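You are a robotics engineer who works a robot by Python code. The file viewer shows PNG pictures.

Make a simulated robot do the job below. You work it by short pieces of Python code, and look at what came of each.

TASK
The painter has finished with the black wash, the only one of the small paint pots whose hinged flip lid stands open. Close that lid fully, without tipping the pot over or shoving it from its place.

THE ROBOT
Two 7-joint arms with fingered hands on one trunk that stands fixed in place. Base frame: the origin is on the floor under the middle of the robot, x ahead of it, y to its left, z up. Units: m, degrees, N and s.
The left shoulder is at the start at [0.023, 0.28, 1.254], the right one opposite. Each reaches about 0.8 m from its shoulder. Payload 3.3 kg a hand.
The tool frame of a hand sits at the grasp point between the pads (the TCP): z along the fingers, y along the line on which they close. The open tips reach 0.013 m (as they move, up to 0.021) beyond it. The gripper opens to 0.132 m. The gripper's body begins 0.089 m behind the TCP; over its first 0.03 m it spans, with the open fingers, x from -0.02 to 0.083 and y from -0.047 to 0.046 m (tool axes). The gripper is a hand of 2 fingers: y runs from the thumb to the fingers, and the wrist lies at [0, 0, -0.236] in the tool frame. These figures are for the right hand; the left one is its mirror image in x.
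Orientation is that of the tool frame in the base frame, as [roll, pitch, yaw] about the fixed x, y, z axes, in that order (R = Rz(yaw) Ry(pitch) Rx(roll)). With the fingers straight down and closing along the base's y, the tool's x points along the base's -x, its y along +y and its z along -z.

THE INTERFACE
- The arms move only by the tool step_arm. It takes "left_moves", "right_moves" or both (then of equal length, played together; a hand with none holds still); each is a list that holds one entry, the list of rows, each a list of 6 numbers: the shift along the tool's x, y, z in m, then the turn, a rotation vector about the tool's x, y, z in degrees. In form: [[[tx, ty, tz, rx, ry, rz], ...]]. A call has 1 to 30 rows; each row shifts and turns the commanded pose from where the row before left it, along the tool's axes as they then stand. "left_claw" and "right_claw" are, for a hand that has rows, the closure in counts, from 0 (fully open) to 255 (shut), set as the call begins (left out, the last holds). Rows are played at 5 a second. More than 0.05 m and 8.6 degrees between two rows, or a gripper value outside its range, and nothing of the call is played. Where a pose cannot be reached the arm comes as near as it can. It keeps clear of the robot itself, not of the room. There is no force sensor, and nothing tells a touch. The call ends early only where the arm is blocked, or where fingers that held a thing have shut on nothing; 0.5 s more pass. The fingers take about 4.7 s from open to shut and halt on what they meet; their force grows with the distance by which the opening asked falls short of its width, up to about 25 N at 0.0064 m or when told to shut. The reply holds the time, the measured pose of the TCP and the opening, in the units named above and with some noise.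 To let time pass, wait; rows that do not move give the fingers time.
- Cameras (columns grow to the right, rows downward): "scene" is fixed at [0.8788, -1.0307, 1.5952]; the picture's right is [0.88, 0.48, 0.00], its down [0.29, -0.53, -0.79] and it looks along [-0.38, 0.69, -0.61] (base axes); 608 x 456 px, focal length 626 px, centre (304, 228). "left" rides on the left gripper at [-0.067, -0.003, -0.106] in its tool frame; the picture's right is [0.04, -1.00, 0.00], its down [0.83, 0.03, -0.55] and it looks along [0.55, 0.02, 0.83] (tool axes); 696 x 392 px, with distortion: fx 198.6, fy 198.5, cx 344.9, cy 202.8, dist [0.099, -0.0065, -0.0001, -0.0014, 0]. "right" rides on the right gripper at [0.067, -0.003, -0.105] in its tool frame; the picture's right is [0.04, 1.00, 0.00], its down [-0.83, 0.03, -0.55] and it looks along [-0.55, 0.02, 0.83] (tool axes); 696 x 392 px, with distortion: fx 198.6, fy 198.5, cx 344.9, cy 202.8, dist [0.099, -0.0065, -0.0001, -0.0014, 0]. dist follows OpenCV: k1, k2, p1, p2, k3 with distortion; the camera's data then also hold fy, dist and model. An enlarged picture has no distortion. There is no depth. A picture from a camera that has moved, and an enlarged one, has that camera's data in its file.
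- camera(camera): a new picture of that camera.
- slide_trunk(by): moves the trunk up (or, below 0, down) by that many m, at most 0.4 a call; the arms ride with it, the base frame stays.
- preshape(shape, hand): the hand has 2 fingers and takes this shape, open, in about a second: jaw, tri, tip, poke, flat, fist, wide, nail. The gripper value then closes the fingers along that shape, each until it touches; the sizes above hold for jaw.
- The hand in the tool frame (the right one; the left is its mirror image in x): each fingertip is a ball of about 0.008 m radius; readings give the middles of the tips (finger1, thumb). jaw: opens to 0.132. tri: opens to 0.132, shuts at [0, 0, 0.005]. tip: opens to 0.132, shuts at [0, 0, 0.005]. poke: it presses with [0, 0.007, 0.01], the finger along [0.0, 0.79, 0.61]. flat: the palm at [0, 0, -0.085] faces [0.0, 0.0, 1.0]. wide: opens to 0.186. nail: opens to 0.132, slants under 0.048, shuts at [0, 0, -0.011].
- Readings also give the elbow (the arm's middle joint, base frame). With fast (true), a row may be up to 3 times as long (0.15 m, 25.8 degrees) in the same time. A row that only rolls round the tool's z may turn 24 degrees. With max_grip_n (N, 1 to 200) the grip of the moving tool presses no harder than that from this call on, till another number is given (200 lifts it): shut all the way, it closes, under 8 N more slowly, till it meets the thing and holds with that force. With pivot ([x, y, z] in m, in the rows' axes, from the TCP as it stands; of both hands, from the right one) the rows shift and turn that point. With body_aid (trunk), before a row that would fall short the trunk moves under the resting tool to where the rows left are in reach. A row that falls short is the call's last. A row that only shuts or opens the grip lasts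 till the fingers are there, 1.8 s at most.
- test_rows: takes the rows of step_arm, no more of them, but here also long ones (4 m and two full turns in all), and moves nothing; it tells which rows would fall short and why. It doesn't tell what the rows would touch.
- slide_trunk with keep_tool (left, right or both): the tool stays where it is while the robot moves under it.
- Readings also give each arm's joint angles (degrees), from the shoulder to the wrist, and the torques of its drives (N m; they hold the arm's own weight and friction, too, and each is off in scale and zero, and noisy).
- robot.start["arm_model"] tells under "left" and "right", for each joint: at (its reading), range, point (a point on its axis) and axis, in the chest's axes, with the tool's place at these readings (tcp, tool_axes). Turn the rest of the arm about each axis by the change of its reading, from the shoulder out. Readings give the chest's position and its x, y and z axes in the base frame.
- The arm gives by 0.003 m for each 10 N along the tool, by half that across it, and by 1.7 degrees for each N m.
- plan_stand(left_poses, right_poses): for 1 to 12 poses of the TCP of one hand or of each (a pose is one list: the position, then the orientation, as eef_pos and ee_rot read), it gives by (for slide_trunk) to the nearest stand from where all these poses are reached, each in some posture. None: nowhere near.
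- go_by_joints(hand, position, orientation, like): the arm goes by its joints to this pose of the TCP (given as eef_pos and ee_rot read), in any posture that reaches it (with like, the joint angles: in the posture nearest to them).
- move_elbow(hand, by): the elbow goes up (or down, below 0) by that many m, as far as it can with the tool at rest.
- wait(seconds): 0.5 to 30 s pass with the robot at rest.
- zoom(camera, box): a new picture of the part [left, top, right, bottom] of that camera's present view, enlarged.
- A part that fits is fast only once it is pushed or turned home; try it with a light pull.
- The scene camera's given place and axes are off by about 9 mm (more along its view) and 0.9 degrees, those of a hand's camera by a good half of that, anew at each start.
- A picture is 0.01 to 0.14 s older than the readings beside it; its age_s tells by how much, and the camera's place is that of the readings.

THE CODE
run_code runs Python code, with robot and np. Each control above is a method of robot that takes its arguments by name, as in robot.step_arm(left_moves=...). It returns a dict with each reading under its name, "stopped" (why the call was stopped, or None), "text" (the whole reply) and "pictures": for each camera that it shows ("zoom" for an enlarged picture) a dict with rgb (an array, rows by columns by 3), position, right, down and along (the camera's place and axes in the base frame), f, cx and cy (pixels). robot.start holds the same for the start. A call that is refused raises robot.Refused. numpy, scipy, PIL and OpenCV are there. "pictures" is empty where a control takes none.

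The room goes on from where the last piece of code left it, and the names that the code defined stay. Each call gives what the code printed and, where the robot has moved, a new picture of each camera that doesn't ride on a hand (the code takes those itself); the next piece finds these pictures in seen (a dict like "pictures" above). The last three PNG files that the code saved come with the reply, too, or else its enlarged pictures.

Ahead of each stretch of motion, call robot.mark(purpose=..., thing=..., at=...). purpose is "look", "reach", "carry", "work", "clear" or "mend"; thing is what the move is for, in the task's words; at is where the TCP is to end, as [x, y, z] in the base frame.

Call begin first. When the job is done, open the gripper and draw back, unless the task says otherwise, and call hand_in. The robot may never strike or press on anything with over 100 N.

Request:
begin()

```text
The code runs in /workdir/runs/start0.
clock: 0.0
left_eef_pos: [0.5574, 0.2792, 1.0125]
left_ee_rot: [179.9, -0.1, 180.0]
left_opening: 0.1319
left_shape: jaw
left_fingertips: [[0.0002, 0.0737, 0.0054], [0.0001, -0.0756, 0.0046]]
left_joint angles: [66.1, 0.1, -0.4, 50.7, 0.9, -116.0, 89.2]
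left_joint torques: [12.61, -0.64, -0.13, 5.96, 0.03, 0.11, -0.16]
left_elbow: [0.2991, 0.2822, 1.1627]
right_eef_pos: [0.3137, -0.4808, 1.0593]
right_ee_rot: [180.0, -0.1, 179.9]
right_opening: 0.1318
right_shape: jaw
right_fingertips: [[0.0005, 0.0745, 0.0048], [0.0004, -0.0737, 0.0051]]
right_joint angles: [-19.8, 122.7, 18.2, 109.8, -73.5, 26.4, 34.9]
right_joint torques: [10.16, 6.52, 4.99, -2.44, -0.05, -0.05, 0.04]
right_elbow: [0.1069, -0.5187, 1.4004]
trunk travel left (down, up): [-0.536, 0.225]
chest position: [0.0084, -0.0019, 1.2542]
chest axes: [[0.9999, 0.0, -0.0166], [0.0, 1.0, 0.0013], [0.0166, -0.0013, 0.9999]]
at 0 s; pictures: scene
```

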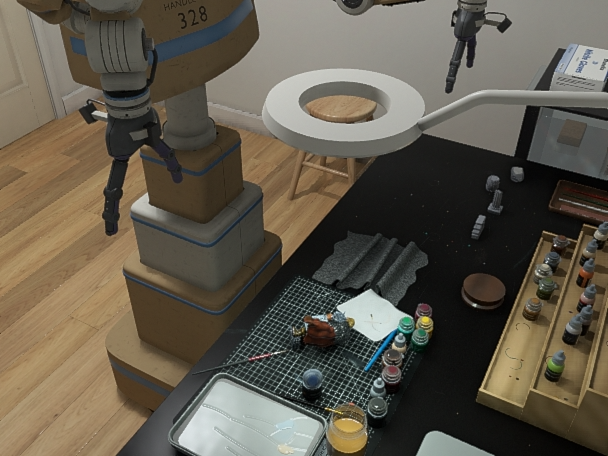

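```python
from PIL import Image
import json
print(robot.start.keys())
print(robot.start['arm_model'])
def save(p,name,scale=1):
    im=Image.fromarray(np.asarray(p['rgb']).astype(np.uint8))
    if scale!=1: im=im.resize((int(im.width*scale),int(im.height*scale)),Image.LANCZOS)
    im.save(name)
z1=robot.zoom(camera='scene',box=[270,280,470,456])
p=z1['pictures']['zoom']; print({k:v for k,v in p.items() if k!='rgb'}, p['rgb'].shape)
save(p,'z1.png')
l=robot.camera(camera='left'); r=robot.camera(camera='right')
save(l['pictures']['left'],'l.png',1.5); save(r['pictures']['right'],'r.png',1.5)
print({k:v for k,v in l['pictures']['left'].items() if k!='rgb'})
print({k:v for k,v in r['pictures']['right'].items() if k!='rgb'})
```

```text
dict_keys(['stopped', 'text', 'clock', 'left_eef_pos', 'left_ee_rot', 'left_opening', 'left_shape', 'left_fingertips', 'left_joint angles', 'left_joint torques', 'left_elbow', 'right_eef_pos', 'right_ee_rot', 'right_opening', 'right_shape', 'right_fingertips', 'right_joint angles', 'right_joint torques', 'right_elbow', 'trunk travel left (down, up)', 'chest position', 'chest axes', 'pictures', 'arm_model'])
{'left': {'at': [66.14, 0.11, -0.42, 50.73, 0.95, -116.03, 89.24], 'range': [[-66.0, 170.0], [-23.0, 147.0], [-147.0, 147.0], [2.0, 144.0], [-84.0, 84.0], [-115.0, 115.0], [-172.0, 172.0]], 'point': [[0.0152, 0.2158, 0.0006], [0.0152, 0.2819, 0.0005], [0.0952, 0.282, -0.0345], [0.2933, 0.2821, -0.0903], [0.4825, 0.2815, -0.0253], [0.5455, 0.2823, 0.0069], [0.5465, 0.2823, -0.0481]], 'axis': [[0.0, -1.0, 0.0013], [0.401, 0.0012, 0.9161], [-0.9161, -0.0013, 0.401], [-0.0013, -1.0, -0.0062], [-0.4554, -0.005, 0.8903], [0.0135, -0.9999, 0.0013], [-0.0185, 0.0011, 0.9998]], 'slides': [False, False, False, False, False, False, False], 'tcp': [0.5499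, 0.2821, -0.2294], 'tool_axes': [[-0.9998, -0.0003, -0.0185], [-0.0003, 1.0, -0.0011], [0.0185, -0.0011, -0.9998]]}, 'right': {'at': [-19.76, 122.7, 18.2, 109.8, -73.46, 26.42, 34.88], 'range': [[-66.0, 170.0], [-23.0, 147.0], [-147.0, 147.0], [2.0, 144.0], [-84.0, 84.0], [-115.0, 115.0], [-172.0, 172.0]], 'point': [[0.0152, -0.2125, 0.0012], [0.0152, -0.2786, 0.0013], [0.031, -0.352, 0.0459], [0.0956, -0.5186, 0.1479], [0.2809, -0.4516, 0.1135], [0.3002, -0.4776, 0.0505], [0.3012, -0.4777, -0.0045]], 'axis': [[0.0, -1.0, 0.0013], [-0.9424, 0.0005, 0.3345], [0.1807, -0.8408, 0.5102], [-0.0269, 0.5144, 0.8572], [0.503, -0.734, 0.4563], [0.8205, 0.5715, 0.0148], [0.0195, -0.002, -0.9998]], 'slides': [False, False, False, False, False, False, False], 'tcp': [0.3048, -0.478, -0.1858], 'tool_axes': [[-0.9998, 0.0005, -0.0195], [0.0006, 1.0, -0.002], [0.0195, -0.002, -0.9998]]}}
{'position': array([ 0.8788, -1.0307,  1.5952]), 'right': array([0.8768, 0.4809, 0.    ]), 'down': array([ 0.2931, -0.5344, -0.7927]), 'along': array([-0.3812,  0.695 , -0.6096]), 'f': 1623.0, 'cx': 133.0, 'cy': -134.7, 'age_s': 0.037} (456, 608, 3)
{'position': array([0.6224, 0.276 , 1.1182]), 'right': array([-0.0408, -0.9992, -0.0018]), 'down': array([-0.8317,  0.0329,  0.5541]), 'along': array([-0.5536,  0.024 , -0.8324]), 'f': 198.6, 'cx': 344.9, 'cy': 202.8, 'fy': 198.5, 'dist': array([ 0.099 , -0.0065, -0.0001, -0.0014,  0.    ]), 'model': 'radial', 'age_s': 0.019}
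{'position': array([ 0.2475, -0.4841,  1.1643]), 'right': array([-0.0407,  0.9992,  0.0019]), 'down': array([0.833 , 0.0329, 0.5523]), 'along': array([ 0.5518,  0.0242, -0.8337]), 'f': 198.6, 'cx': 344.9, 'cy': 202.8, 'fy': 198.5, 'dist': array([ 0.099 , -0.0065, -0.0001, -0.0014,  0.    ]), 'model': 'radial', 'age_s': 0.022}
at 0 s; pictures: z1.png, l.png, r.png
```

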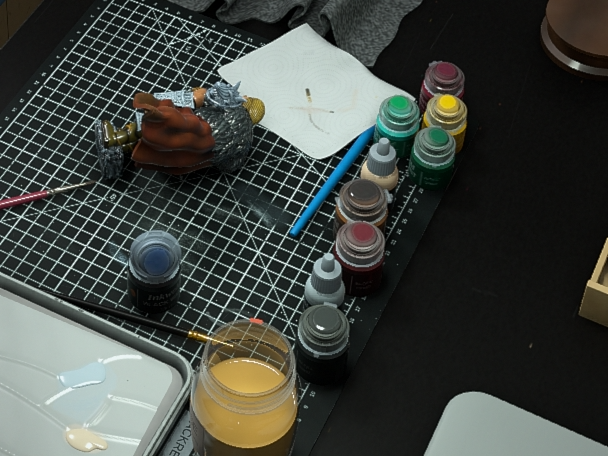

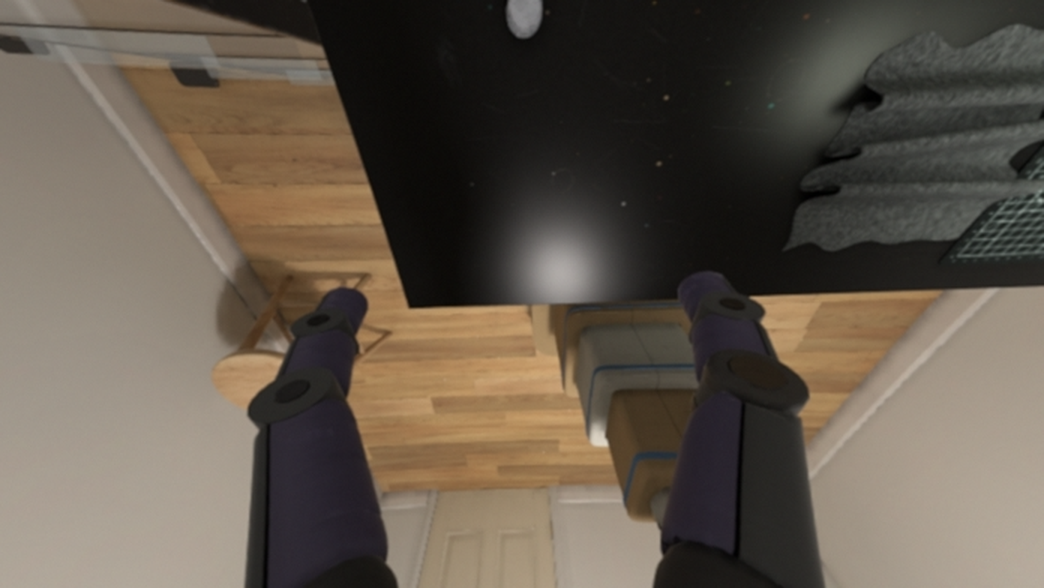

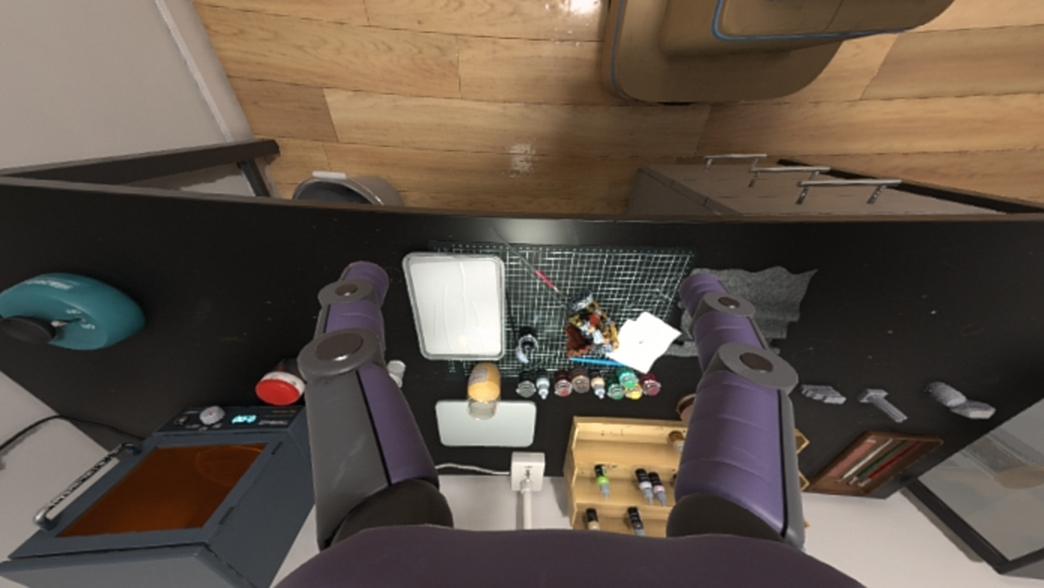

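```python
z2=robot.zoom(camera='scene',box=[280,355,348,406])['pictures']['zoom']; save(z2,'z2.png',1.6)
print({k:v for k,v in z2.items() if k!='rgb'})
z3=robot.zoom(camera='right',box=[316,210,386,250])['pictures']['zoom']; save(z3,'z3.png',1.5)
print({k:v for k,v in z3.items() if k!='rgb'},z3['rgb'].shape)
z4=robot.zoom(camera='right',box=[265,160,465,285])['pictures']['zoom']; save(z4,'z4.png',1.5)
print({k:v for k,v in z4.items() if k!='rgb'},z4['rgb'].shape)
```

```text
{'position': array([ 0.8788, -1.0307,  1.5952]), 'right': array([0.8768, 0.4809, 0.    ]), 'down': array([ 0.2931, -0.5344, -0.7927]), 'along': array([-0.3812,  0.695 , -0.6096]), 'f': 5601.0, 'cx': 214.6, 'cy': -1135.5, 'age_s': 0.037}
{'position': array([ 0.2475, -0.4841,  1.1643]), 'right': array([-0.0407,  0.9992,  0.0019]), 'down': array([0.833 , 0.0329, 0.5523]), 'along': array([ 0.5518,  0.0242, -0.8337]), 'f': 1943.9, 'cx': 288.5, 'cy': -70.0, 'age_s': 0.022} (390, 696, 3)
{'position': array([ 0.2475, -0.4841,  1.1643]), 'right': array([-0.0407,  0.9992,  0.0019]), 'down': array([0.833 , 0.0329, 0.5523]), 'along': array([ 0.5518,  0.0242, -0.8337]), 'f': 626.6, 'cx': 288.1, 'cy': 134.2, 'age_s': 0.022} (390, 696, 3)
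at 0 s; pictures: z2.png, z3.png, z4.png
```

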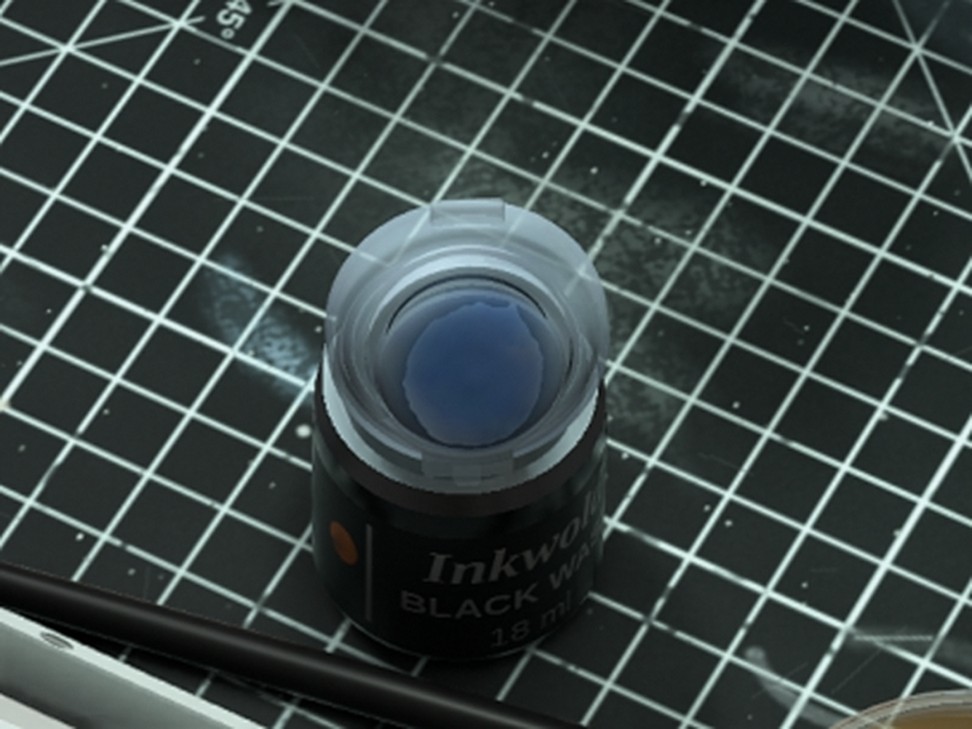

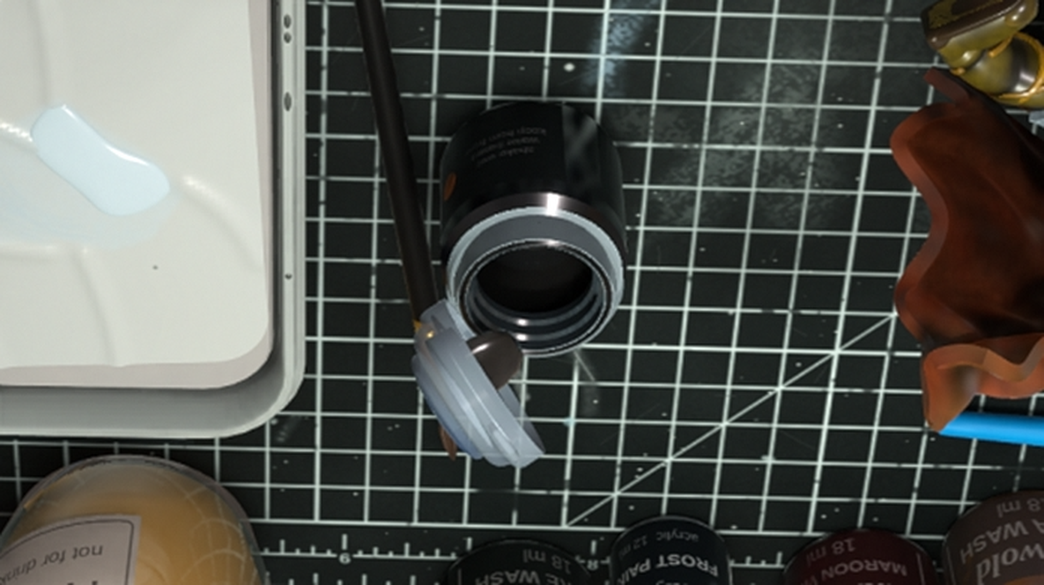

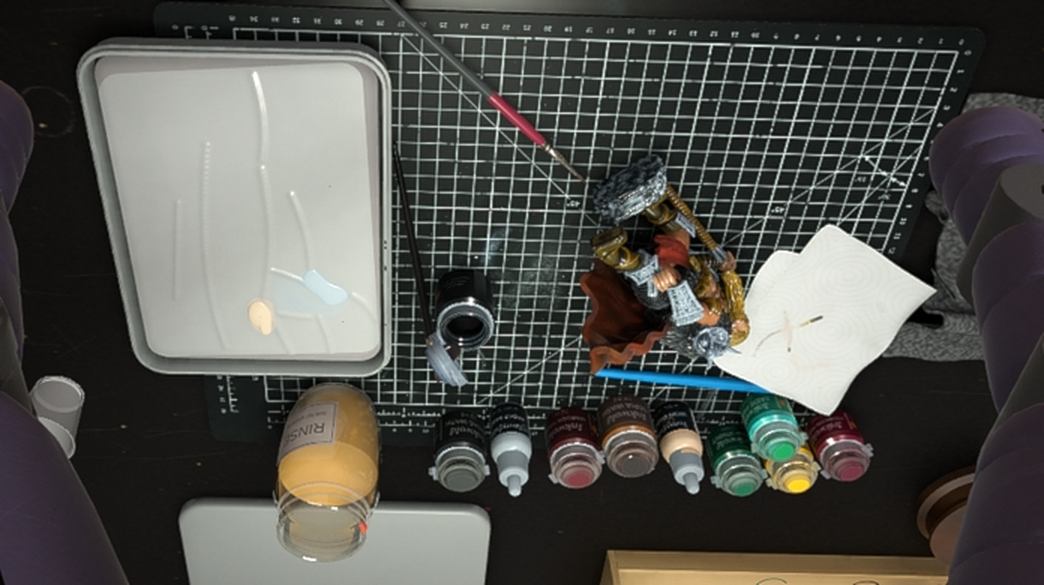

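```python
import cv2
from scipy.spatial.transform import Rotation as Rot
def ray(p,u,v,s=1):
    u=(u+0.5)/s-0.5 if s!=1 else u; v=(v+0.5)/s-0.5 if s!=1 else v
    if 'dist' in p and p['dist'] is not None:
        K=np.array([[p['f'],0,p['cx']],[0,p.get('fy',p['f']),p['cy']],[0,0,1]])
        x,y=cv2.undistortPoints(np.array([[[u,v]]],float),K,np.array(p['dist']))[0,0]
    else:
        x=(u-p['cx'])/p['f']; y=(v-p['cy'])/p['f']
    d=x*np.array(p['right'])+y*np.array(p['down'])+np.array(p['along'])
    return np.array(p['position'],float),d/np.linalg.norm(d)
def tri(*rays):
    A=np.zeros((3,3));b=np.zeros(3)
    for o,d in rays:
        M=np.eye(3)-np.outer(d,d);A+=M;b+=M@o
    X=np.linalg.solve(A,b)
    return X,[float(np.linalg.norm(np.cross(X-o,d))) for o,d in rays]
def onz(r,z):
    o,d=r; return o+d*(z-o[2])/d[2]
def proj(p,X,s=1):
    X=np.atleast_2d(X)-np.array(p['position'])
    c=np.stack([X@p['right'],X@p['down'],X@p['along']],1)
    if 'dist' in p:
        K=np.array([[p['f'],0,p['cx']],[0,p.get('fy',p['f']),p['cy']],[0,0,1]])
        uv=cv2.projectPoints(c,np.zeros(3),np.zeros(3),K,np.array(p['dist']))[0][:,0]
    else:
        uv=c[:,:2]/c[:,2:]*p['f']+[p['cx'],p['cy']]
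    return (uv+0.5)*s-0.5
np.set_printoptions(precision=4,suppress=True)
print('speck',tri(ray(z2,304,431,1.6),ray(z3,569,67,1.5)))
print('tab',tri(ray(z2,467,203,1.6),ray(z3,531,460,1.5)))
print('hinge',tri(ray(z2,467,470,1.6),ray(z3,437,315,1.5)))
print('red brush tip',tri(ray(z1,97,182),ray(z4,584,181,1.5)))
print('blue stick end',tri(ray(z1,293,234),ray(z4,597,373,1.5)))
print('paper corner',tri(ray(z1,306,24),ray(z4,936,291,1.5)))
print('paper corner2',tri(ray(z1,218,70),ray(z4,829,224,1.5)))
print('grey pot top',tri(ray(z1,323,319),ray(z4,461,477,1.5)))
print('yellow pot top',tri(ray(z1,447,102),ray(z4,798,485,1.5)))
z5=robot.zoom(camera='scene',box=[250,40,608,200])['pictures']['zoom']; save(z5,'z5.png',1.6)
z6=robot.zoom(camera='scene',box=[345,380,413,431])['pictures']['zoom']; save(z6,'z6.png',1.6)
z7=robot.zoom(camera='right',box=[330,238,400,278])['pictures']['zoom']; save(z7,'z7.png',1.5)
```

```text
speck (array([ 0.5544, -0.4475,  0.7529]), [0.0008825685430736824, 0.0008825685430736422])
tab (array([ 0.5816, -0.4563,  0.8207]), [0.0029578317422522876, 0.002957831742252056])
hinge (array([ 0.5851, -0.4682,  0.7859]), [0.0008688280866750252, 0.0008688280866752672])
Traceback (most recent call last):
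  File "code3", line 34, in <module>
    print('red brush tip',tri(ray(z1,97,182),ray(z4,584,181,1.5)))
                              ~~~^^^^^^^^^^^
  File "code3", line 10, in ray
    x=(u-p['cx'])/p['f']; y=(v-p['cy'])/p['f']
         ~^^^^^^
KeyError: 'cx'
at 0 s; pictures: none, as the robot has not moved
```

```python
z1=z1['pictures']['zoom']
print('red brush tip',tri(ray(z1,97,182),ray(z4,584,181,1.5)))
print('blue stick end',tri(ray(z1,293,234),ray(z4,597,373,1.5)))
print('paper corner',tri(ray(z1,306,24),ray(z4,936,291,1.5)))
print('paper corner2',tri(ray(z1,218,70),ray(z4,829,224,1.5)))
print('grey pot top',tri(ray(z1,323,319),ray(z4,461,477,1.5)))
print('yellow pot top',tri(ray(z1,447,102),ray(z4,798,485,1.5)))
z5=robot.zoom(camera='scene',box=[250,0,608,268])['pictures']['zoom']; save(z5,'z5.png',1.6)
z6=robot.zoom(camera='scene',box=[345,380,413,431])['pictures']['zoom']; save(z6,'z6.png',1.6)
z7=robot.zoom(camera='right',box=[330,238,400,278])['pictures']['zoom']; save(z7,'z7.png',1.5)
```

```text
red brush tip (array([ 0.5019, -0.3947,  0.7566]), [0.0003929544149103844, 0.0003929544149101344])
blue stick end (array([ 0.6362, -0.3698,  0.7553]), [0.0003020246876980441, 0.0003020246876979689])
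paper corner (array([ 0.5642, -0.1905,  0.7605]), [0.001998988767362296, 0.0019989887673622884])
paper corner2 (array([ 0.5255, -0.2594,  0.7548]), [0.001431433477101546, 0.001431433477101594])
grey pot top (array([ 0.6887, -0.4485,  0.7913]), [6.911789456675502e-05, 6.911789456680607e-05])
yellow pot top (array([ 0.6913, -0.2446,  0.79  ]), [0.0017283575137118585, 0.0017283575137118333])
at 0 s; pictures: z5.png, z6.png, z7.png
```

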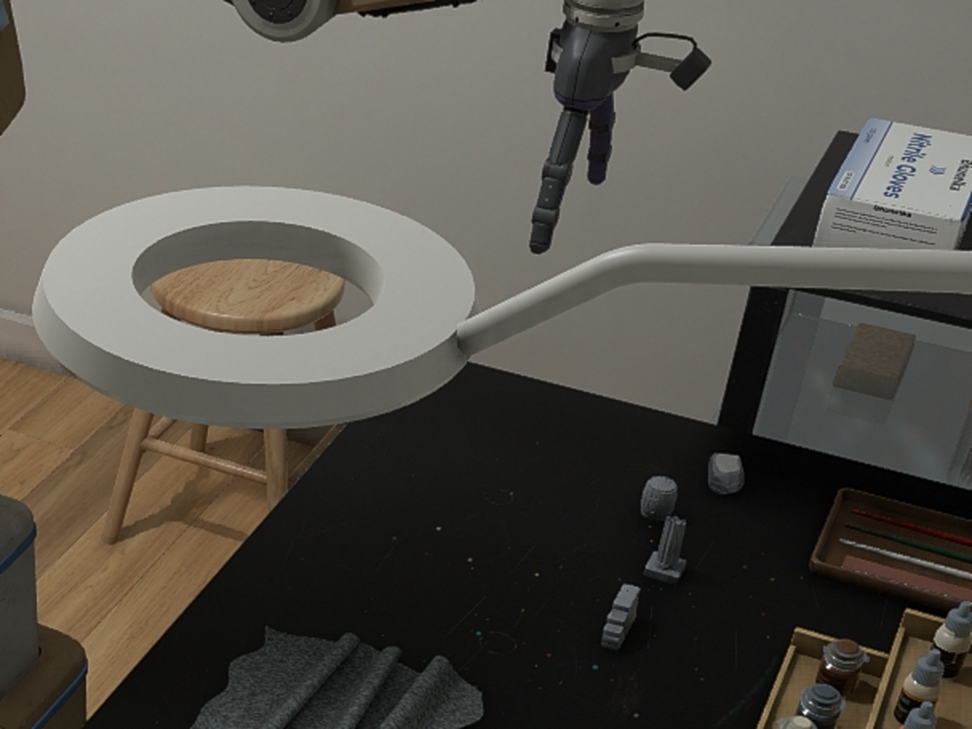

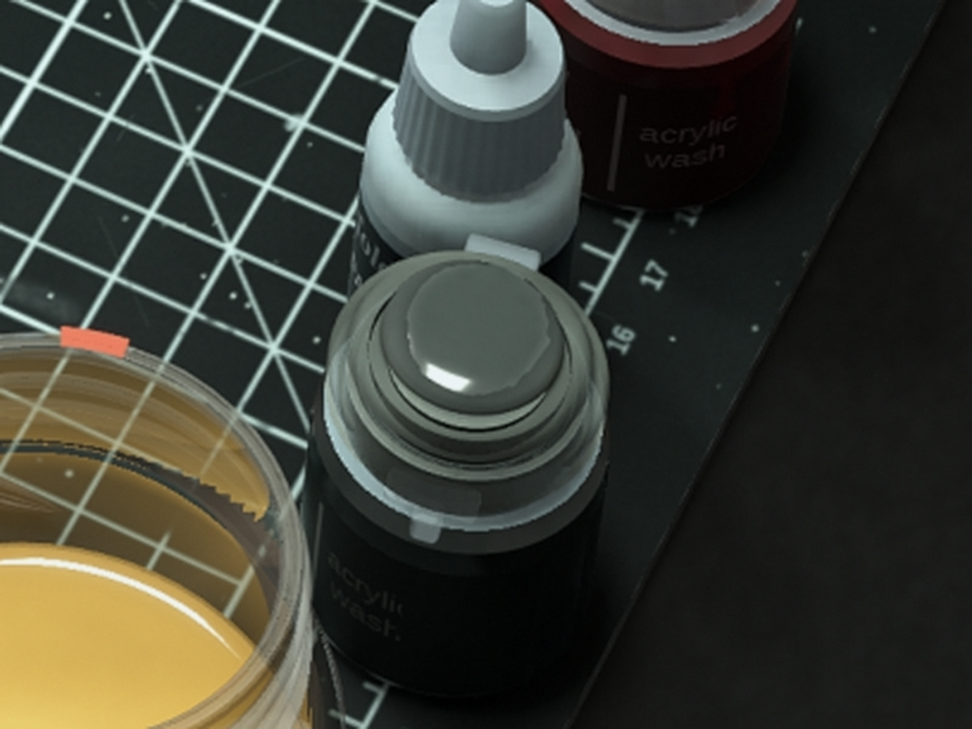

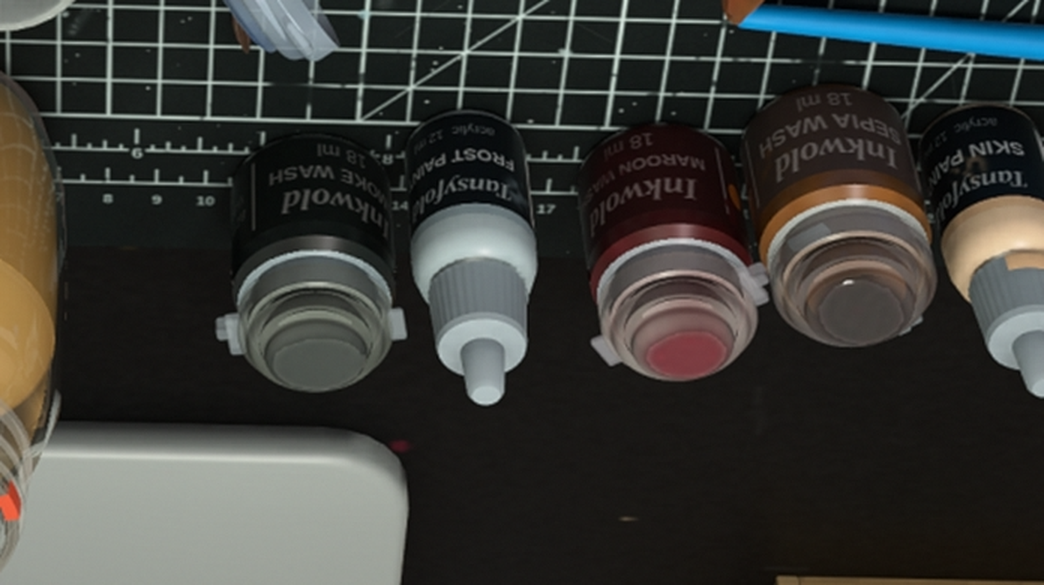

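```python
S0=robot.start
def Z(cam,box): return robot.zoom(camera=cam,box=[int(round(b)) for b in box])['pictures']['zoom']
def RM(rpy): return Rot.from_euler('xyz',rpy,degrees=True).as_matrix()
def RPY(R): return Rot.from_matrix(R).as_euler('xyz',degrees=True)
A0={}
A0['r_pot']=Z('right',[293,197,409,262])
A0['r_thumb']=Z('right',[186,155,302,220])
A0['r_fing']=Z('right',[410,158,526,223])
A0['s_rh']=Z('scene',[80,145,215,246])
A0['s_lh']=Z('scene',[410,25,511,101])
A0['s_pot']=Z('scene',[262,340,363,416])
def tile(ims,name,cols=2):
    ims=[np.asarray(i['rgb'] if isinstance(i,dict) else i).astype(np.uint8) for i in ims]
    h=max(i.shape[0] for i in ims);w=max(i.shape[1] for i in ims)
    rows=(len(ims)+cols-1)//cols
    o=np.zeros((h*rows,w*cols,3),np.uint8)
    for k,i in enumerate(ims): o[k//cols*h:k//cols*h+i.shape[0],k%cols*w:k%cols*w+i.shape[1]]=i
    Image.fromarray(o).save(name)
def tips(S,h='right'):
    return np.array(S[h+'_eef_pos'])+np.array(S[h+'_fingertips'])@RM(S[h+'_ee_rot']).T
def drawballs(p,C,r=0.008):
    im=np.ascontiguousarray(np.asarray(p['rgb']).astype(np.uint8)).copy()
    for c in C:
        v=c-np.array(p['position']);v/=np.linalg.norm(v)
        a=np.cross(v,[0,0,1]);a/=np.linalg.norm(a);b=np.cross(v,a)
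        t=np.linspace(0,2*np.pi,40)
        uv=proj(p,c+r*(np.outer(np.cos(t),a)+np.outer(np.sin(t),b)))
        cv2.polylines(im,[np.round(uv*16).astype(np.int32)],True,(0,255,0),1,cv2.LINE_AA,4)
    return im
tile([drawballs(A0['r_thumb'],tips(S0)),drawballs(A0['r_fing'],tips(S0)),drawballs(A0['s_rh'],tips(S0)),drawballs(A0['s_lh'],tips(S0,'left'))],'t.png')
r0=r['pictures']['right']; sc0=S0['pictures']['scene']
print('lamp clamp',onz(ray(r0,527,455,1.5),0.75), onz(ray(r0,527,485,1.5),0.78))
for y in(-0.40,-0.43,-0.46):
    o,d=ray(sc0,344,103); X=o+d*(y-o[1])/d[1]; print(X,'dia',161/626*((X-o)@sc0['along']))
def pose(yaw,tilt):
    # y axis horizontal along (-sin yaw, cos yaw); fingers lean forward by tilt
    return Rot.from_euler('z',yaw,degrees=True).as_matrix()@Rot.from_euler('y',-tilt,degrees=True).as_matrix()@np.diag([-1,1,-1.])
for yaw in (0,27):
  for tilt in (0,10,20,30,40):
    R=pose(yaw,tilt)
    try:
        res=robot.plan_stand(right_poses=[[0.59,-0.48,0.85]+list(RPY(R)),[0.578,-0.455,0.795]+list(RPY(R))])
        print(yaw,tilt,R[:,2],res['text'])
    except Exception as e: print(e)
```

```text
lamp clamp [ 0.9582 -0.4312  0.75  ] [ 1.0315 -0.4279  0.78  ]
[ 0.5881 -0.4     1.2531] dia 0.19486717175376897
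[ 0.6019 -0.43    1.2694] dia 0.18559808161168387
[ 0.6157 -0.46    1.2857] dia 0.1763289914695988
0 0 [ 0.  0. -1.] by: None
0 10 [ 0.1736  0.     -0.9848] by: None
0 20 [ 0.342   0.     -0.9397] by: -0.3
0 30 [ 0.5    0.    -0.866] by: -0.3
0 40 [ 0.6428  0.     -0.766 ] by: -0.2
27 0 [ 0.  0. -1.] by: None
27 10 [ 0.1547  0.0788 -0.9848] by: None
27 20 [ 0.3047  0.1553 -0.9397] by: None
27 30 [ 0.4455  0.227  -0.866 ] by: -0.3
27 40 [ 0.5727  0.2918 -0.766 ] by: -0.3
at 0 s; pictures: scene, t.png
```

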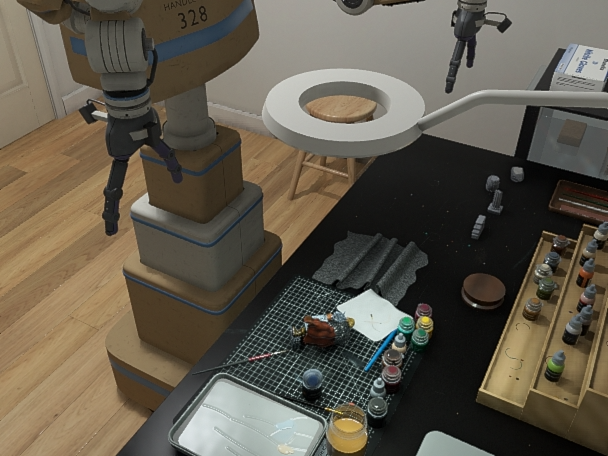

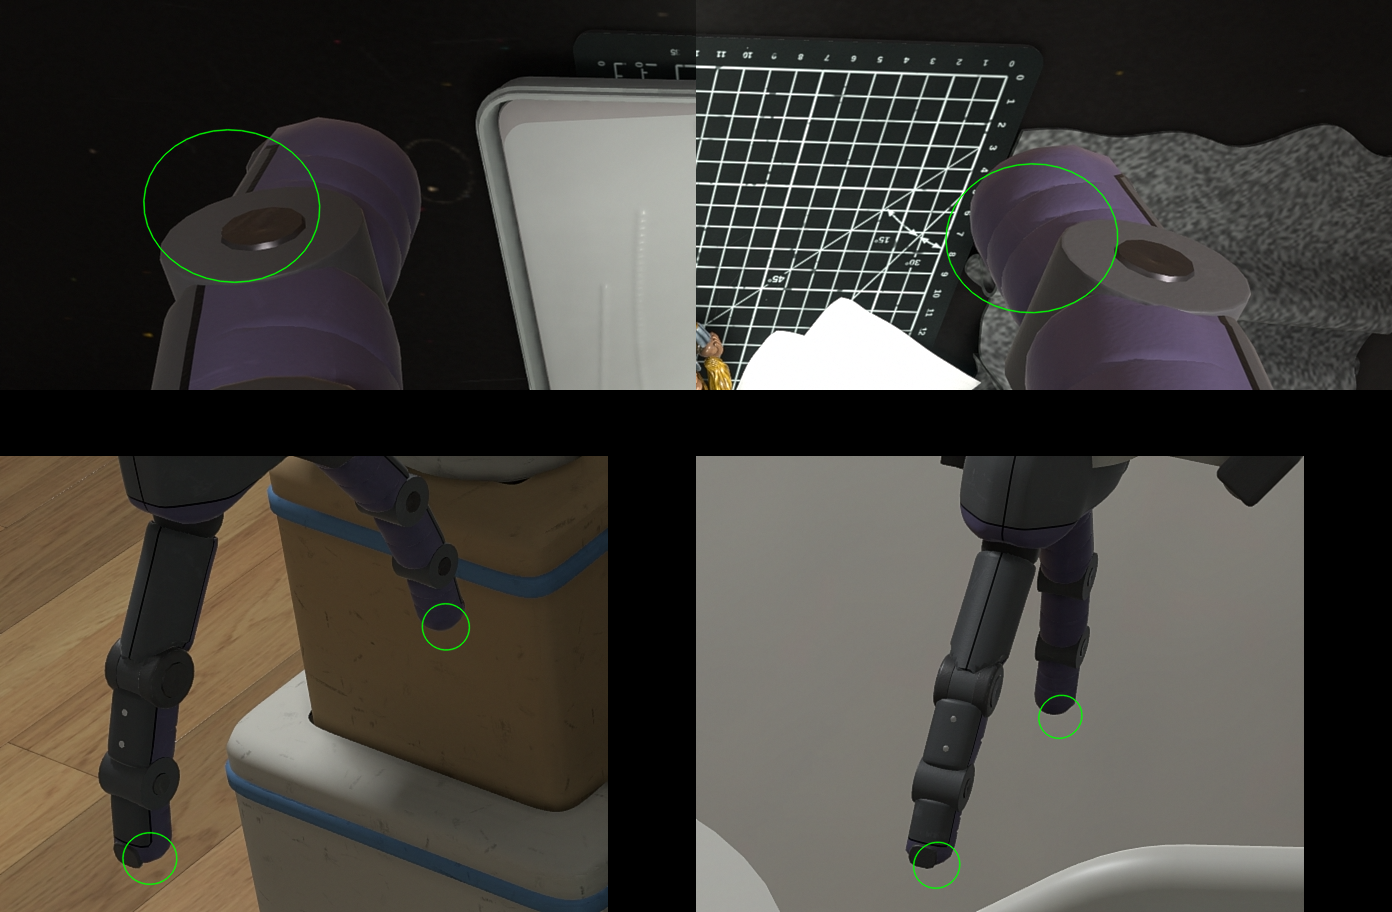

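```python
from scipy.spatial.transform import Slerp
def rows_between(poses):
    rows=[]
    for (p0,R0),(p1,R1) in zip(poses[:-1],poses[1:]):
        rows.append([float(x) for x in list(R0.T@(p1-p0))+list(Rot.from_matrix(R0.T@R1).as_rotvec(degrees=True))])
    return rows
P0=np.array(S0['right_eef_pos']);R0=RM(S0['right_ee_rot'])
for yaw in (0,15,27):
  for tilt in (35,45,55,62):
    R=pose(yaw,tilt)
    rows=rows_between([(P0,R0),(np.array([0.585,-0.48,0.85]),R),(np.array([0.575,-0.455,0.79]),R)])
    res=robot.test_rows(right_moves=[rows])
    print(yaw,tilt,res['text'])
```

```text
0 35 right hand would fall short: row 1, 2 (row 1: joint 1, 2 at its end (1 is at the shoulder); short by 0.074 m and 8.0 degrees; another posture of the arm reaches the last pose; with body_aid the robot looks for a place from which the rows are in reach)
right fingertips at the last pose, as now bent (base frame): [[0.576, -0.38, 0.788], [0.577, -0.528, 0.788]]
0 45 right hand would fall short: row 1, 2 (row 1: joint 1 at its end (1 is at the shoulder); short by 0.073 m and 9.0 degrees; another posture of the arm reaches the last pose; with body_aid the robot looks for a place from which the rows are in reach)
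right fingertips at the last pose, as now bent (base frame): [[0.577, -0.38, 0.789], [0.577, -0.528, 0.789]]
0 55 right hand would fall short: row 1, 2 (row 1: joint 1 at its end (1 is at the shoulder); short by 0.08 m and 13.0 degrees; another posture of the arm reaches the last pose; with body_aid the robot looks for a place from which the rows are in reach)
right fingertips at the last pose, as now bent (base frame): [[0.578, -0.38, 0.79], [0.578, -0.528, 0.79]]
0 62 right hand would fall short: row 1, 2 (row 1: joint 1 at its end (1 is at the shoulder); short by 0.089 m and 16.0 degrees; another posture of the arm reaches the last pose; with body_aid the robot looks for a place from which the rows are in reach)
right fingertips at the last pose, as now bent (base frame): [[0.578, -0.38, 0.79], [0.578, -0.528, 0.79]]
15 35 right hand would fall short: row 1, 2 (row 1: joint 1 at its end (1 is at the shoulder); short by 0.08 m and 8.0 degrees; another posture of the arm reaches the last pose; with body_aid the robot looks for a place from which the rows are in reach)
right fingertips at the last pose, as now bent (base frame): [[0.557, -0.381, 0.788], [0.596, -0.524, 0.788]]
15 45 right hand would fall short: row 1, 2 (row 1: joint 1 at its end (1 is at the shoulder); short by 0.08 m and 11.0 degrees; another posture of the arm reaches the last pose; with body_aid the robot looks for a place from which the rows are in reach)
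right fingertips at the last pose, as now bent (base frame): [[0.558, -0.381, 0.789], [0.596, -0.524, 0.789]]
15 55 right hand would fall short: row 1, 2 (row 1: joint 1 at its end (1 is at the shoulder); short by 0.086 m and 14.0 degrees; another posture of the arm reaches the last pose; with body_aid the robot looks for a place from which the rows are in reach)
right fingertips at the last pose, as now bent (base frame): [[0.558, -0.381, 0.79], [0.597, -0.524, 0.79]]
15 62 right hand would fall short: row 1, 2 (row 1: joint 1 at its end (1 is at the shoulder); short by 0.093 m and 17.0 degrees; another posture of the arm reaches the last pose; with body_aid the robot looks for a place from which the rows are in reach)
right fingertips at the last pose, as now bent (base frame): [[0.559, -0.381, 0.79], [0.597, -0.524, 0.79]]
27 35 right hand would fall short: row 1, 2 (row 1: joint 1 at its end (1 is at the shoulder); short by 0.09 m and 11.0 degrees; another posture of the arm reaches the last pose; with body_aid the robot looks for a place from which the rows are in reach)
right fingertips at the last pose, as now bent (base frame): [[0.542, -0.386, 0.788], [0.61, -0.518, 0.789]]
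27 45 right hand would fall short: row 1, 2 (row 1: joint 1 at its end (1 is at the shoulder); short by 0.09 m and 13.0 degrees; another posture of the arm reaches the last pose; with body_aid the robot looks for a place from which the rows are in reach)
right fingertips at the last pose, as now bent (base frame): [[0.543, -0.386, 0.789], [0.61, -0.518, 0.789]]
27 55 right hand would fall short: row 1, 2 (row 1: joint 1 at its end (1 is at the shoulder); short by 0.095 m and 17.0 degrees; another posture of the arm reaches the last pose; with body_aid the robot looks for a place from which the rows are in reach)
right fingertips at the last pose, as now bent (base frame): [[0.544, -0.386, 0.79], [0.611, -0.518, 0.79]]
27 62 right hand would fall short: row 1, 2 (row 1: joint 1 at its end (1 is at the shoulder); short by 0.102 m and 20.0 degrees; the last pose is in reach with the trunk moved by -0.1 m; with body_aid the robot looks for a place from which the rows are in reach)
right fingertips at the last pose, as now bent (base frame): [[0.544, -0.386, 0.79], [0.611, -0.518, 0.79]]
at 0 s; pictures: scene
```

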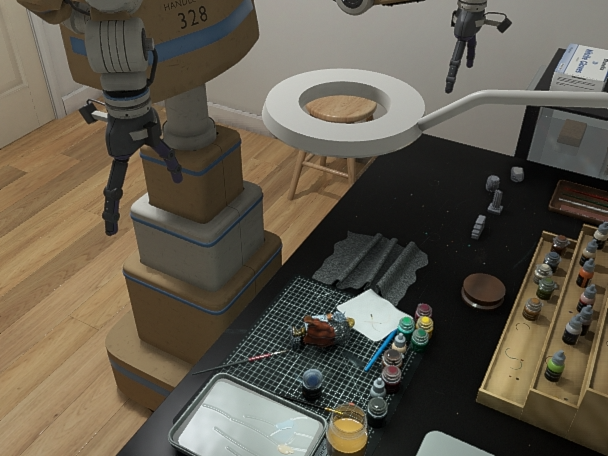

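```python
from scipy.optimize import least_squares
AM=S0['arm_model']['right']
q0=np.array(AM['at']);RNG=np.array(AM['range'])
CP=np.array(S0['chest position']);CR=np.array(S0['chest axes']).T
def fk(q,cp=CP,cr=CR):
    R=np.eye(3);t=np.zeros(3);pts=[]
    for i in range(7):
        a=np.array(AM['axis'][i]);a=a/np.linalg.norm(a);p=np.array(AM['point'][i])
        pts.append(cp+cr@(R@p+t))
        Ri=Rot.from_rotvec(a*np.radians(q[i]-q0[i])).as_matrix()
        t=R@(p-Ri@p)+t;R=R@Ri
    return cp+cr@(R@np.array(AM['tcp'])+t),cr@R@np.array(AM['tool_axes']).T,np.array(pts)
print(fk(q0))
def ik(P,R,seed,w=1e-4,ref=None,cp=CP):
    ref=seed if ref is None else ref
    def f(q):
        p,r_,_=fk(q,cp)
        return np.r_[(p-P)*10,Rot.from_matrix(r_@R.T).as_rotvec(),w*(q-ref)]
    s=least_squares(f,np.clip(seed,RNG[:,0]+3.1,RNG[:,1]-3.1),bounds=(RNG[:,0]+3,RNG[:,1]-3))
    return s.x,np.linalg.norm(s.fun[:3])/10,np.degrees(np.linalg.norm(s.fun[3:6]))
for yaw in (-15,0,15,27):
  for tilt in (20,25,30,35,45):
    R=pose(yaw,tilt)
    q,e,er=ik(np.array([0.577,-0.455,0.79]),R,np.array([50,30,0,40,0,50,0.]))
    print(yaw,tilt,q.round(0),round(e,4),round(er,2),fk(q)[2][3])
```

```text
(array([ 0.3101, -0.4797,  1.0627]), array([[-1.    ,  0.0006,  0.0029],
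       [ 0.0005,  1.    , -0.0007],
       [-0.0029, -0.0007, -1.    ]]), array([[ 0.0236, -0.2144,  1.2549],
       [ 0.0236, -0.2805,  1.2549],
       [ 0.0402, -0.354 ,  1.2991],
       [ 0.1064, -0.5207,  1.3998],
       [ 0.2912, -0.4536,  1.3624],
       [ 0.3094, -0.4796,  1.2991],
       [ 0.3095, -0.4796,  1.2441]]))
-15 20 [ 60.  21. -15.  10. -29. -43. -57.] 0.0 0.02 [ 0.2741 -0.3763  1.138 ]
-15 25 [ 58.  29. -49.  26. -43. -28. -18.] 0.0 0.0 [ 0.2567 -0.4009  1.1255]
-15 30 [ 49.  34. -45.  42. -38. -32. -15.] 0.0 0.0 [ 0.2273 -0.425   1.1026]
-15 35 [ 43.  36. -43.  52. -31. -34. -16.] 0.0 0.0 [ 0.2042 -0.4361  1.0854]
-15 45 [ 32.  37. -39.  61. -13. -34. -25.] 0.0 0.0 [ 0.1676 -0.441   1.0572]
0 20 [  70.   20. -143.   13.  -20.   36.   39.] 0.0 0.05 [ 0.2773 -0.3635  1.1353]
0 25 [ 60.  26. -34.  12. -42. -24. -50.] 0.0 0.03 [ 0.267  -0.3929  1.1378]
0 30 [ 54.  35. -52.  35. -41. -17. -26.] 0.0 0.0 [ 0.2342 -0.4298  1.1174]
0 35 [ 47.  39. -48.  46. -35. -18. -26.] 0.0 0.0 [ 0.2089 -0.4465  1.101 ]
0 45 [ 35.  41. -43.  56. -21. -17. -30.] 0.0 0.0 [ 0.1708 -0.4584  1.0753]
15 20 [  58.   18.   27.   12.   -1.  -54. -135.] 0.0013 1.34 [ 0.2675 -0.3808  1.1283]
15 25 [  56.   22.   17.   10.  -22.  -47. -114.] 0.0 0.05 [ 0.2583 -0.3992  1.1269]
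15 30 [ 55.  26.   1.  10. -37. -34. -94.] 0.0 0.04 [ 0.2519 -0.4103  1.126 ]
15 35 [ 56.  36. -63.  28. -39.   4. -36.] 0.0 0.01 [ 0.2367 -0.4324  1.1242]
15 45 [ 44.  42. -53.  40. -28.   5. -38.] 0.0 0.0 [ 0.1959 -0.4572  1.0979]
27 20 [  68.   23. -144.   11.   -8.   42.   19.] 0.0039 4.06 [ 0.2678 -0.3809  1.1289]
27 25 [  67.   26. -144.   12.   -1.   42.   23.] 0.0021 2.16 [ 0.2608 -0.3911  1.1243]
27 30 [  65.   27. -135.   12.   -1.   42.   16.] 0.0008 0.83 [ 0.2553 -0.3973  1.1198]
27 35 [  63.   29. -120.   12.   -8.   41.    1.] 0.0001 0.07 [ 0.2515 -0.4019  1.1174]
27 45 [ 57.  33. -94.  14. -13.  38. -20.] 0.0 0.02 [ 0.2372 -0.4162  1.1082]
at 0 s; pictures: none, as the robot has not moved
```

```python
def rectify(p,x0,x1,y0,y1,z,res=0.00025):
    xs=np.arange(x0,x1,res);ys=np.arange(y0,y1,res)
    X,Y=np.meshgrid(xs,ys,indexing='ij')
    uv=proj(p,np.stack([X.ravel(),Y.ravel(),np.full(X.size,z)],1)).reshape(X.shape+(2,)).astype(np.float32)
    return cv2.remap(np.asarray(p['rgb']).astype(np.uint8),uv[...,0],uv[...,1],cv2.INTER_LINEAR)
A0['s_mat']=Z('scene',[215,270,415,420])
A0['r_mat']=Z('right',[325,160,475,250])
tile([rectify(A0['r_mat'],0.39,0.69,-0.52,-0.30,0.753,0.0003),rectify(A0['s_mat'],0.39,0.69,-0.52,-0.30,0.753,0.0003)],'t.png')
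```

```text
at 0 s; pictures: t.png
```

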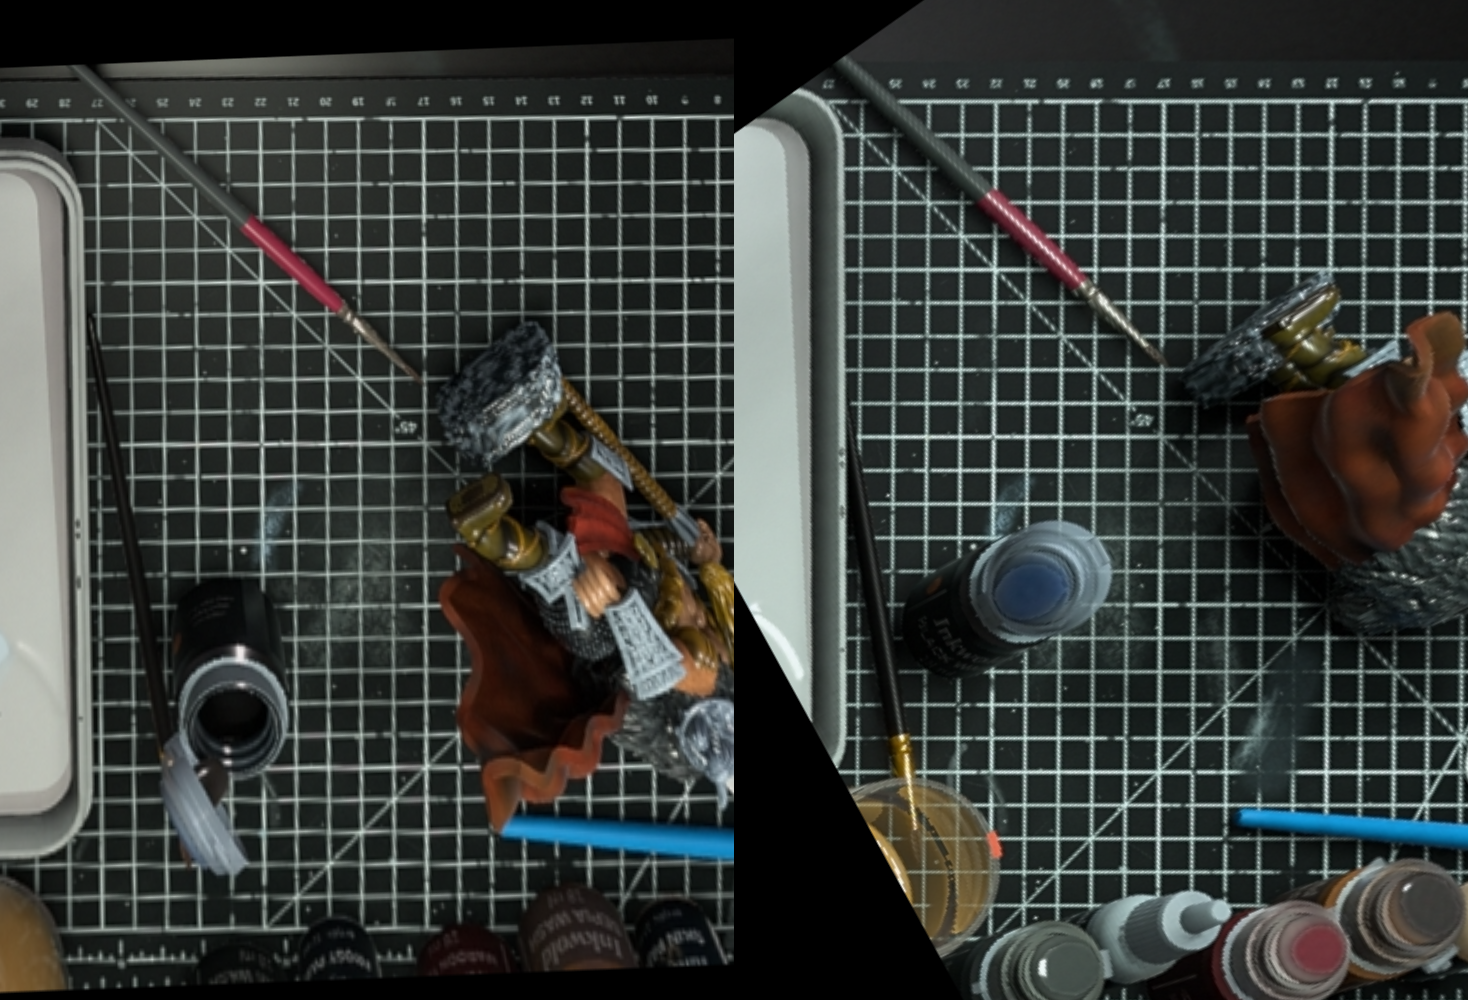

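```python
def camR(p):
    M=np.stack([p['right'],p['down'],p['along']],1).astype(float)
    U,_,Vt=np.linalg.svd(M);return U@Vt
def withpose(p,pos,R):
    q=dict(p);q['position']=np.array(pos);q['right']=R[:,0];q['down']=R[:,1];q['along']=R[:,2];return q
tt=np.arange(-16,17)*0.00025
TPL=np.maximum(np.exp(-(tt[:,None]/0.0006)**2),np.exp(-(tt[None,:]/0.0006)**2)).astype(np.float32)
def nodes(p,H,thr=0.8):
    g=cv2.cvtColor(np.asarray(p['rgb']).astype(np.uint8),cv2.COLOR_RGB2GRAY).astype(np.float32)
    for it in range(3):
        M=[];U=[]
        s=np.arange(-28,29)*0.00025
        for i in range(1,25):
            for j in range(0,27):
                X,Y=np.meshgrid(i*0.01+s,j*0.01+s,indexing='ij')
                uv=cv2.perspectiveTransform(np.stack([X,Y],-1),H).astype(np.float32)
                c=uv[10:-10,10:-10]
                if c.min()<0 or c[...,0].max()>g.shape[1]-1 or c[...,1].max()>g.shape[0]-1: continue
                pa=cv2.remap(g,uv[...,0],uv[...,1],cv2.INTER_LINEAR)
                m=cv2.matchTemplate(pa,TPL,cv2.TM_CCOEFF_NORMED)
                a,b=np.unravel_index(m.argmax(),m.shape)
                if m[a,b]<thr or a in(0,24) or b in (0,24): continue
                da=0.5*(m[a-1,b]-m[a+1,b])/(m[a-1,b]-2*m[a,b]+m[a+1,b]);db=0.5*(m[a,b-1]-m[a,b+1])/(m[a,b-1]-2*m[a,b]+m[a,b+1])
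                w=np.array([[[i*0.01+(a-12+da)*0.00025,j*0.01+(b-12+db)*0.00025]]])
                M.append([i*0.01,j*0.01]);U.append(cv2.perspectiveTransform(w,H)[0,0])
        M=np.array(M);U=np.array(U)
        H,inl=cv2.findHomography(M,U,cv2.RANSAC,1.5)
        k=inl[:,0]>0
    return M[k],U[k],H
def H0(p,mat,px):
    W=np.array([[0.39+v*0.0003,-0.52+u*0.0003,0.753] for u,v in px])
    return cv2.findHomography(np.array(mat)*0.01,proj(p,W))[0]
OBS={}
for k in('r_mat','r_pot'): OBS[k]=nodes(A0[k],H0(A0[k],[(0,0),(25,5),(0,19),(20,10)],[(99,121),(271,927),(718,116),(433,766)]))
for k in('s_mat','s_pot'): OBS[k]=nodes(A0[k],H0(A0[k],[(0,0),(15,15),(0,17),(20,10)],[(95,101),(595,605),(665,102),(428,771)]))
ORG=np.array([0.4215,-0.4915,0.753])
def fitcam(items,ORG=ORG,pitch=1.0):
    p0=items[0][0]
    def mk(x,p): return withpose(p,p0['position']+x[:3],Rot.from_rotvec(x[3:]).as_matrix()@camR(p0))
    def f(x): return np.concatenate([(proj(mk(x,p),ORG+np.c_[o[0]*pitch,np.zeros(len(o[0]))])-o[1]).ravel() for p,o in items])
    s=least_squares(f,np.zeros(6),x_scale=0.01)
    print([len(o[0]) for p,o in items],'rms',np.sqrt(np.mean(s.fun**2)),s.x[:3],np.degrees(s.x[3:]))
    return lambda p: mk(s.x,p)
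Cr0=fitcam([(A0[k],OBS[k]) for k in('r_mat','r_pot')])
Cs=fitcam([(A0[k],OBS[k]) for k in('s_mat','s_pot')])
print('speck',tri(ray(Cs(z2),304,431,1.6),ray(Cr0(z3),569,67,1.5)))
print('tab',tri(ray(Cs(z2),467,203,1.6),ray(Cr0(z3),531,455,1.5)))
print('hinge',tri(ray(Cs(z2),467,470,1.6),ray(Cr0(z3),440,320,1.5)))
print('grey pot top',tri(ray(Cs(z6),483,330,1.6),ray(Cr0(z7),316,361,1.5)))
zz=Z('right',[339,215,365,245]);save(zz,'a.png',2);print(zz['rgb'].shape)
```

```text
[357, 151] rms 0.09834222661887221 [-0.0114  0.0015  0.0079] [-0.1125 -0.4026 -0.3504]
[336, 139] rms 0.1826708334600315 [-0.0067  0.0066  0.0038] [-0.2728 -0.4749  0.0708]
speck (array([ 0.5543, -0.4472,  0.7529]), [8.014485086052145e-05, 8.014485086049652e-05])
tab (array([ 0.5814, -0.4563,  0.8217]), [0.0022338458355281752, 0.002233845835528102])
hinge (array([ 0.5855, -0.4684,  0.7878]), [0.0012552505739324275, 0.001255250573932294])
grey pot top (array([ 0.691 , -0.4495,  0.7969]), [0.00029658188516433107, 0.0002965818851643733])
(390, 696, 3)
at 0 s; pictures: a.png
```

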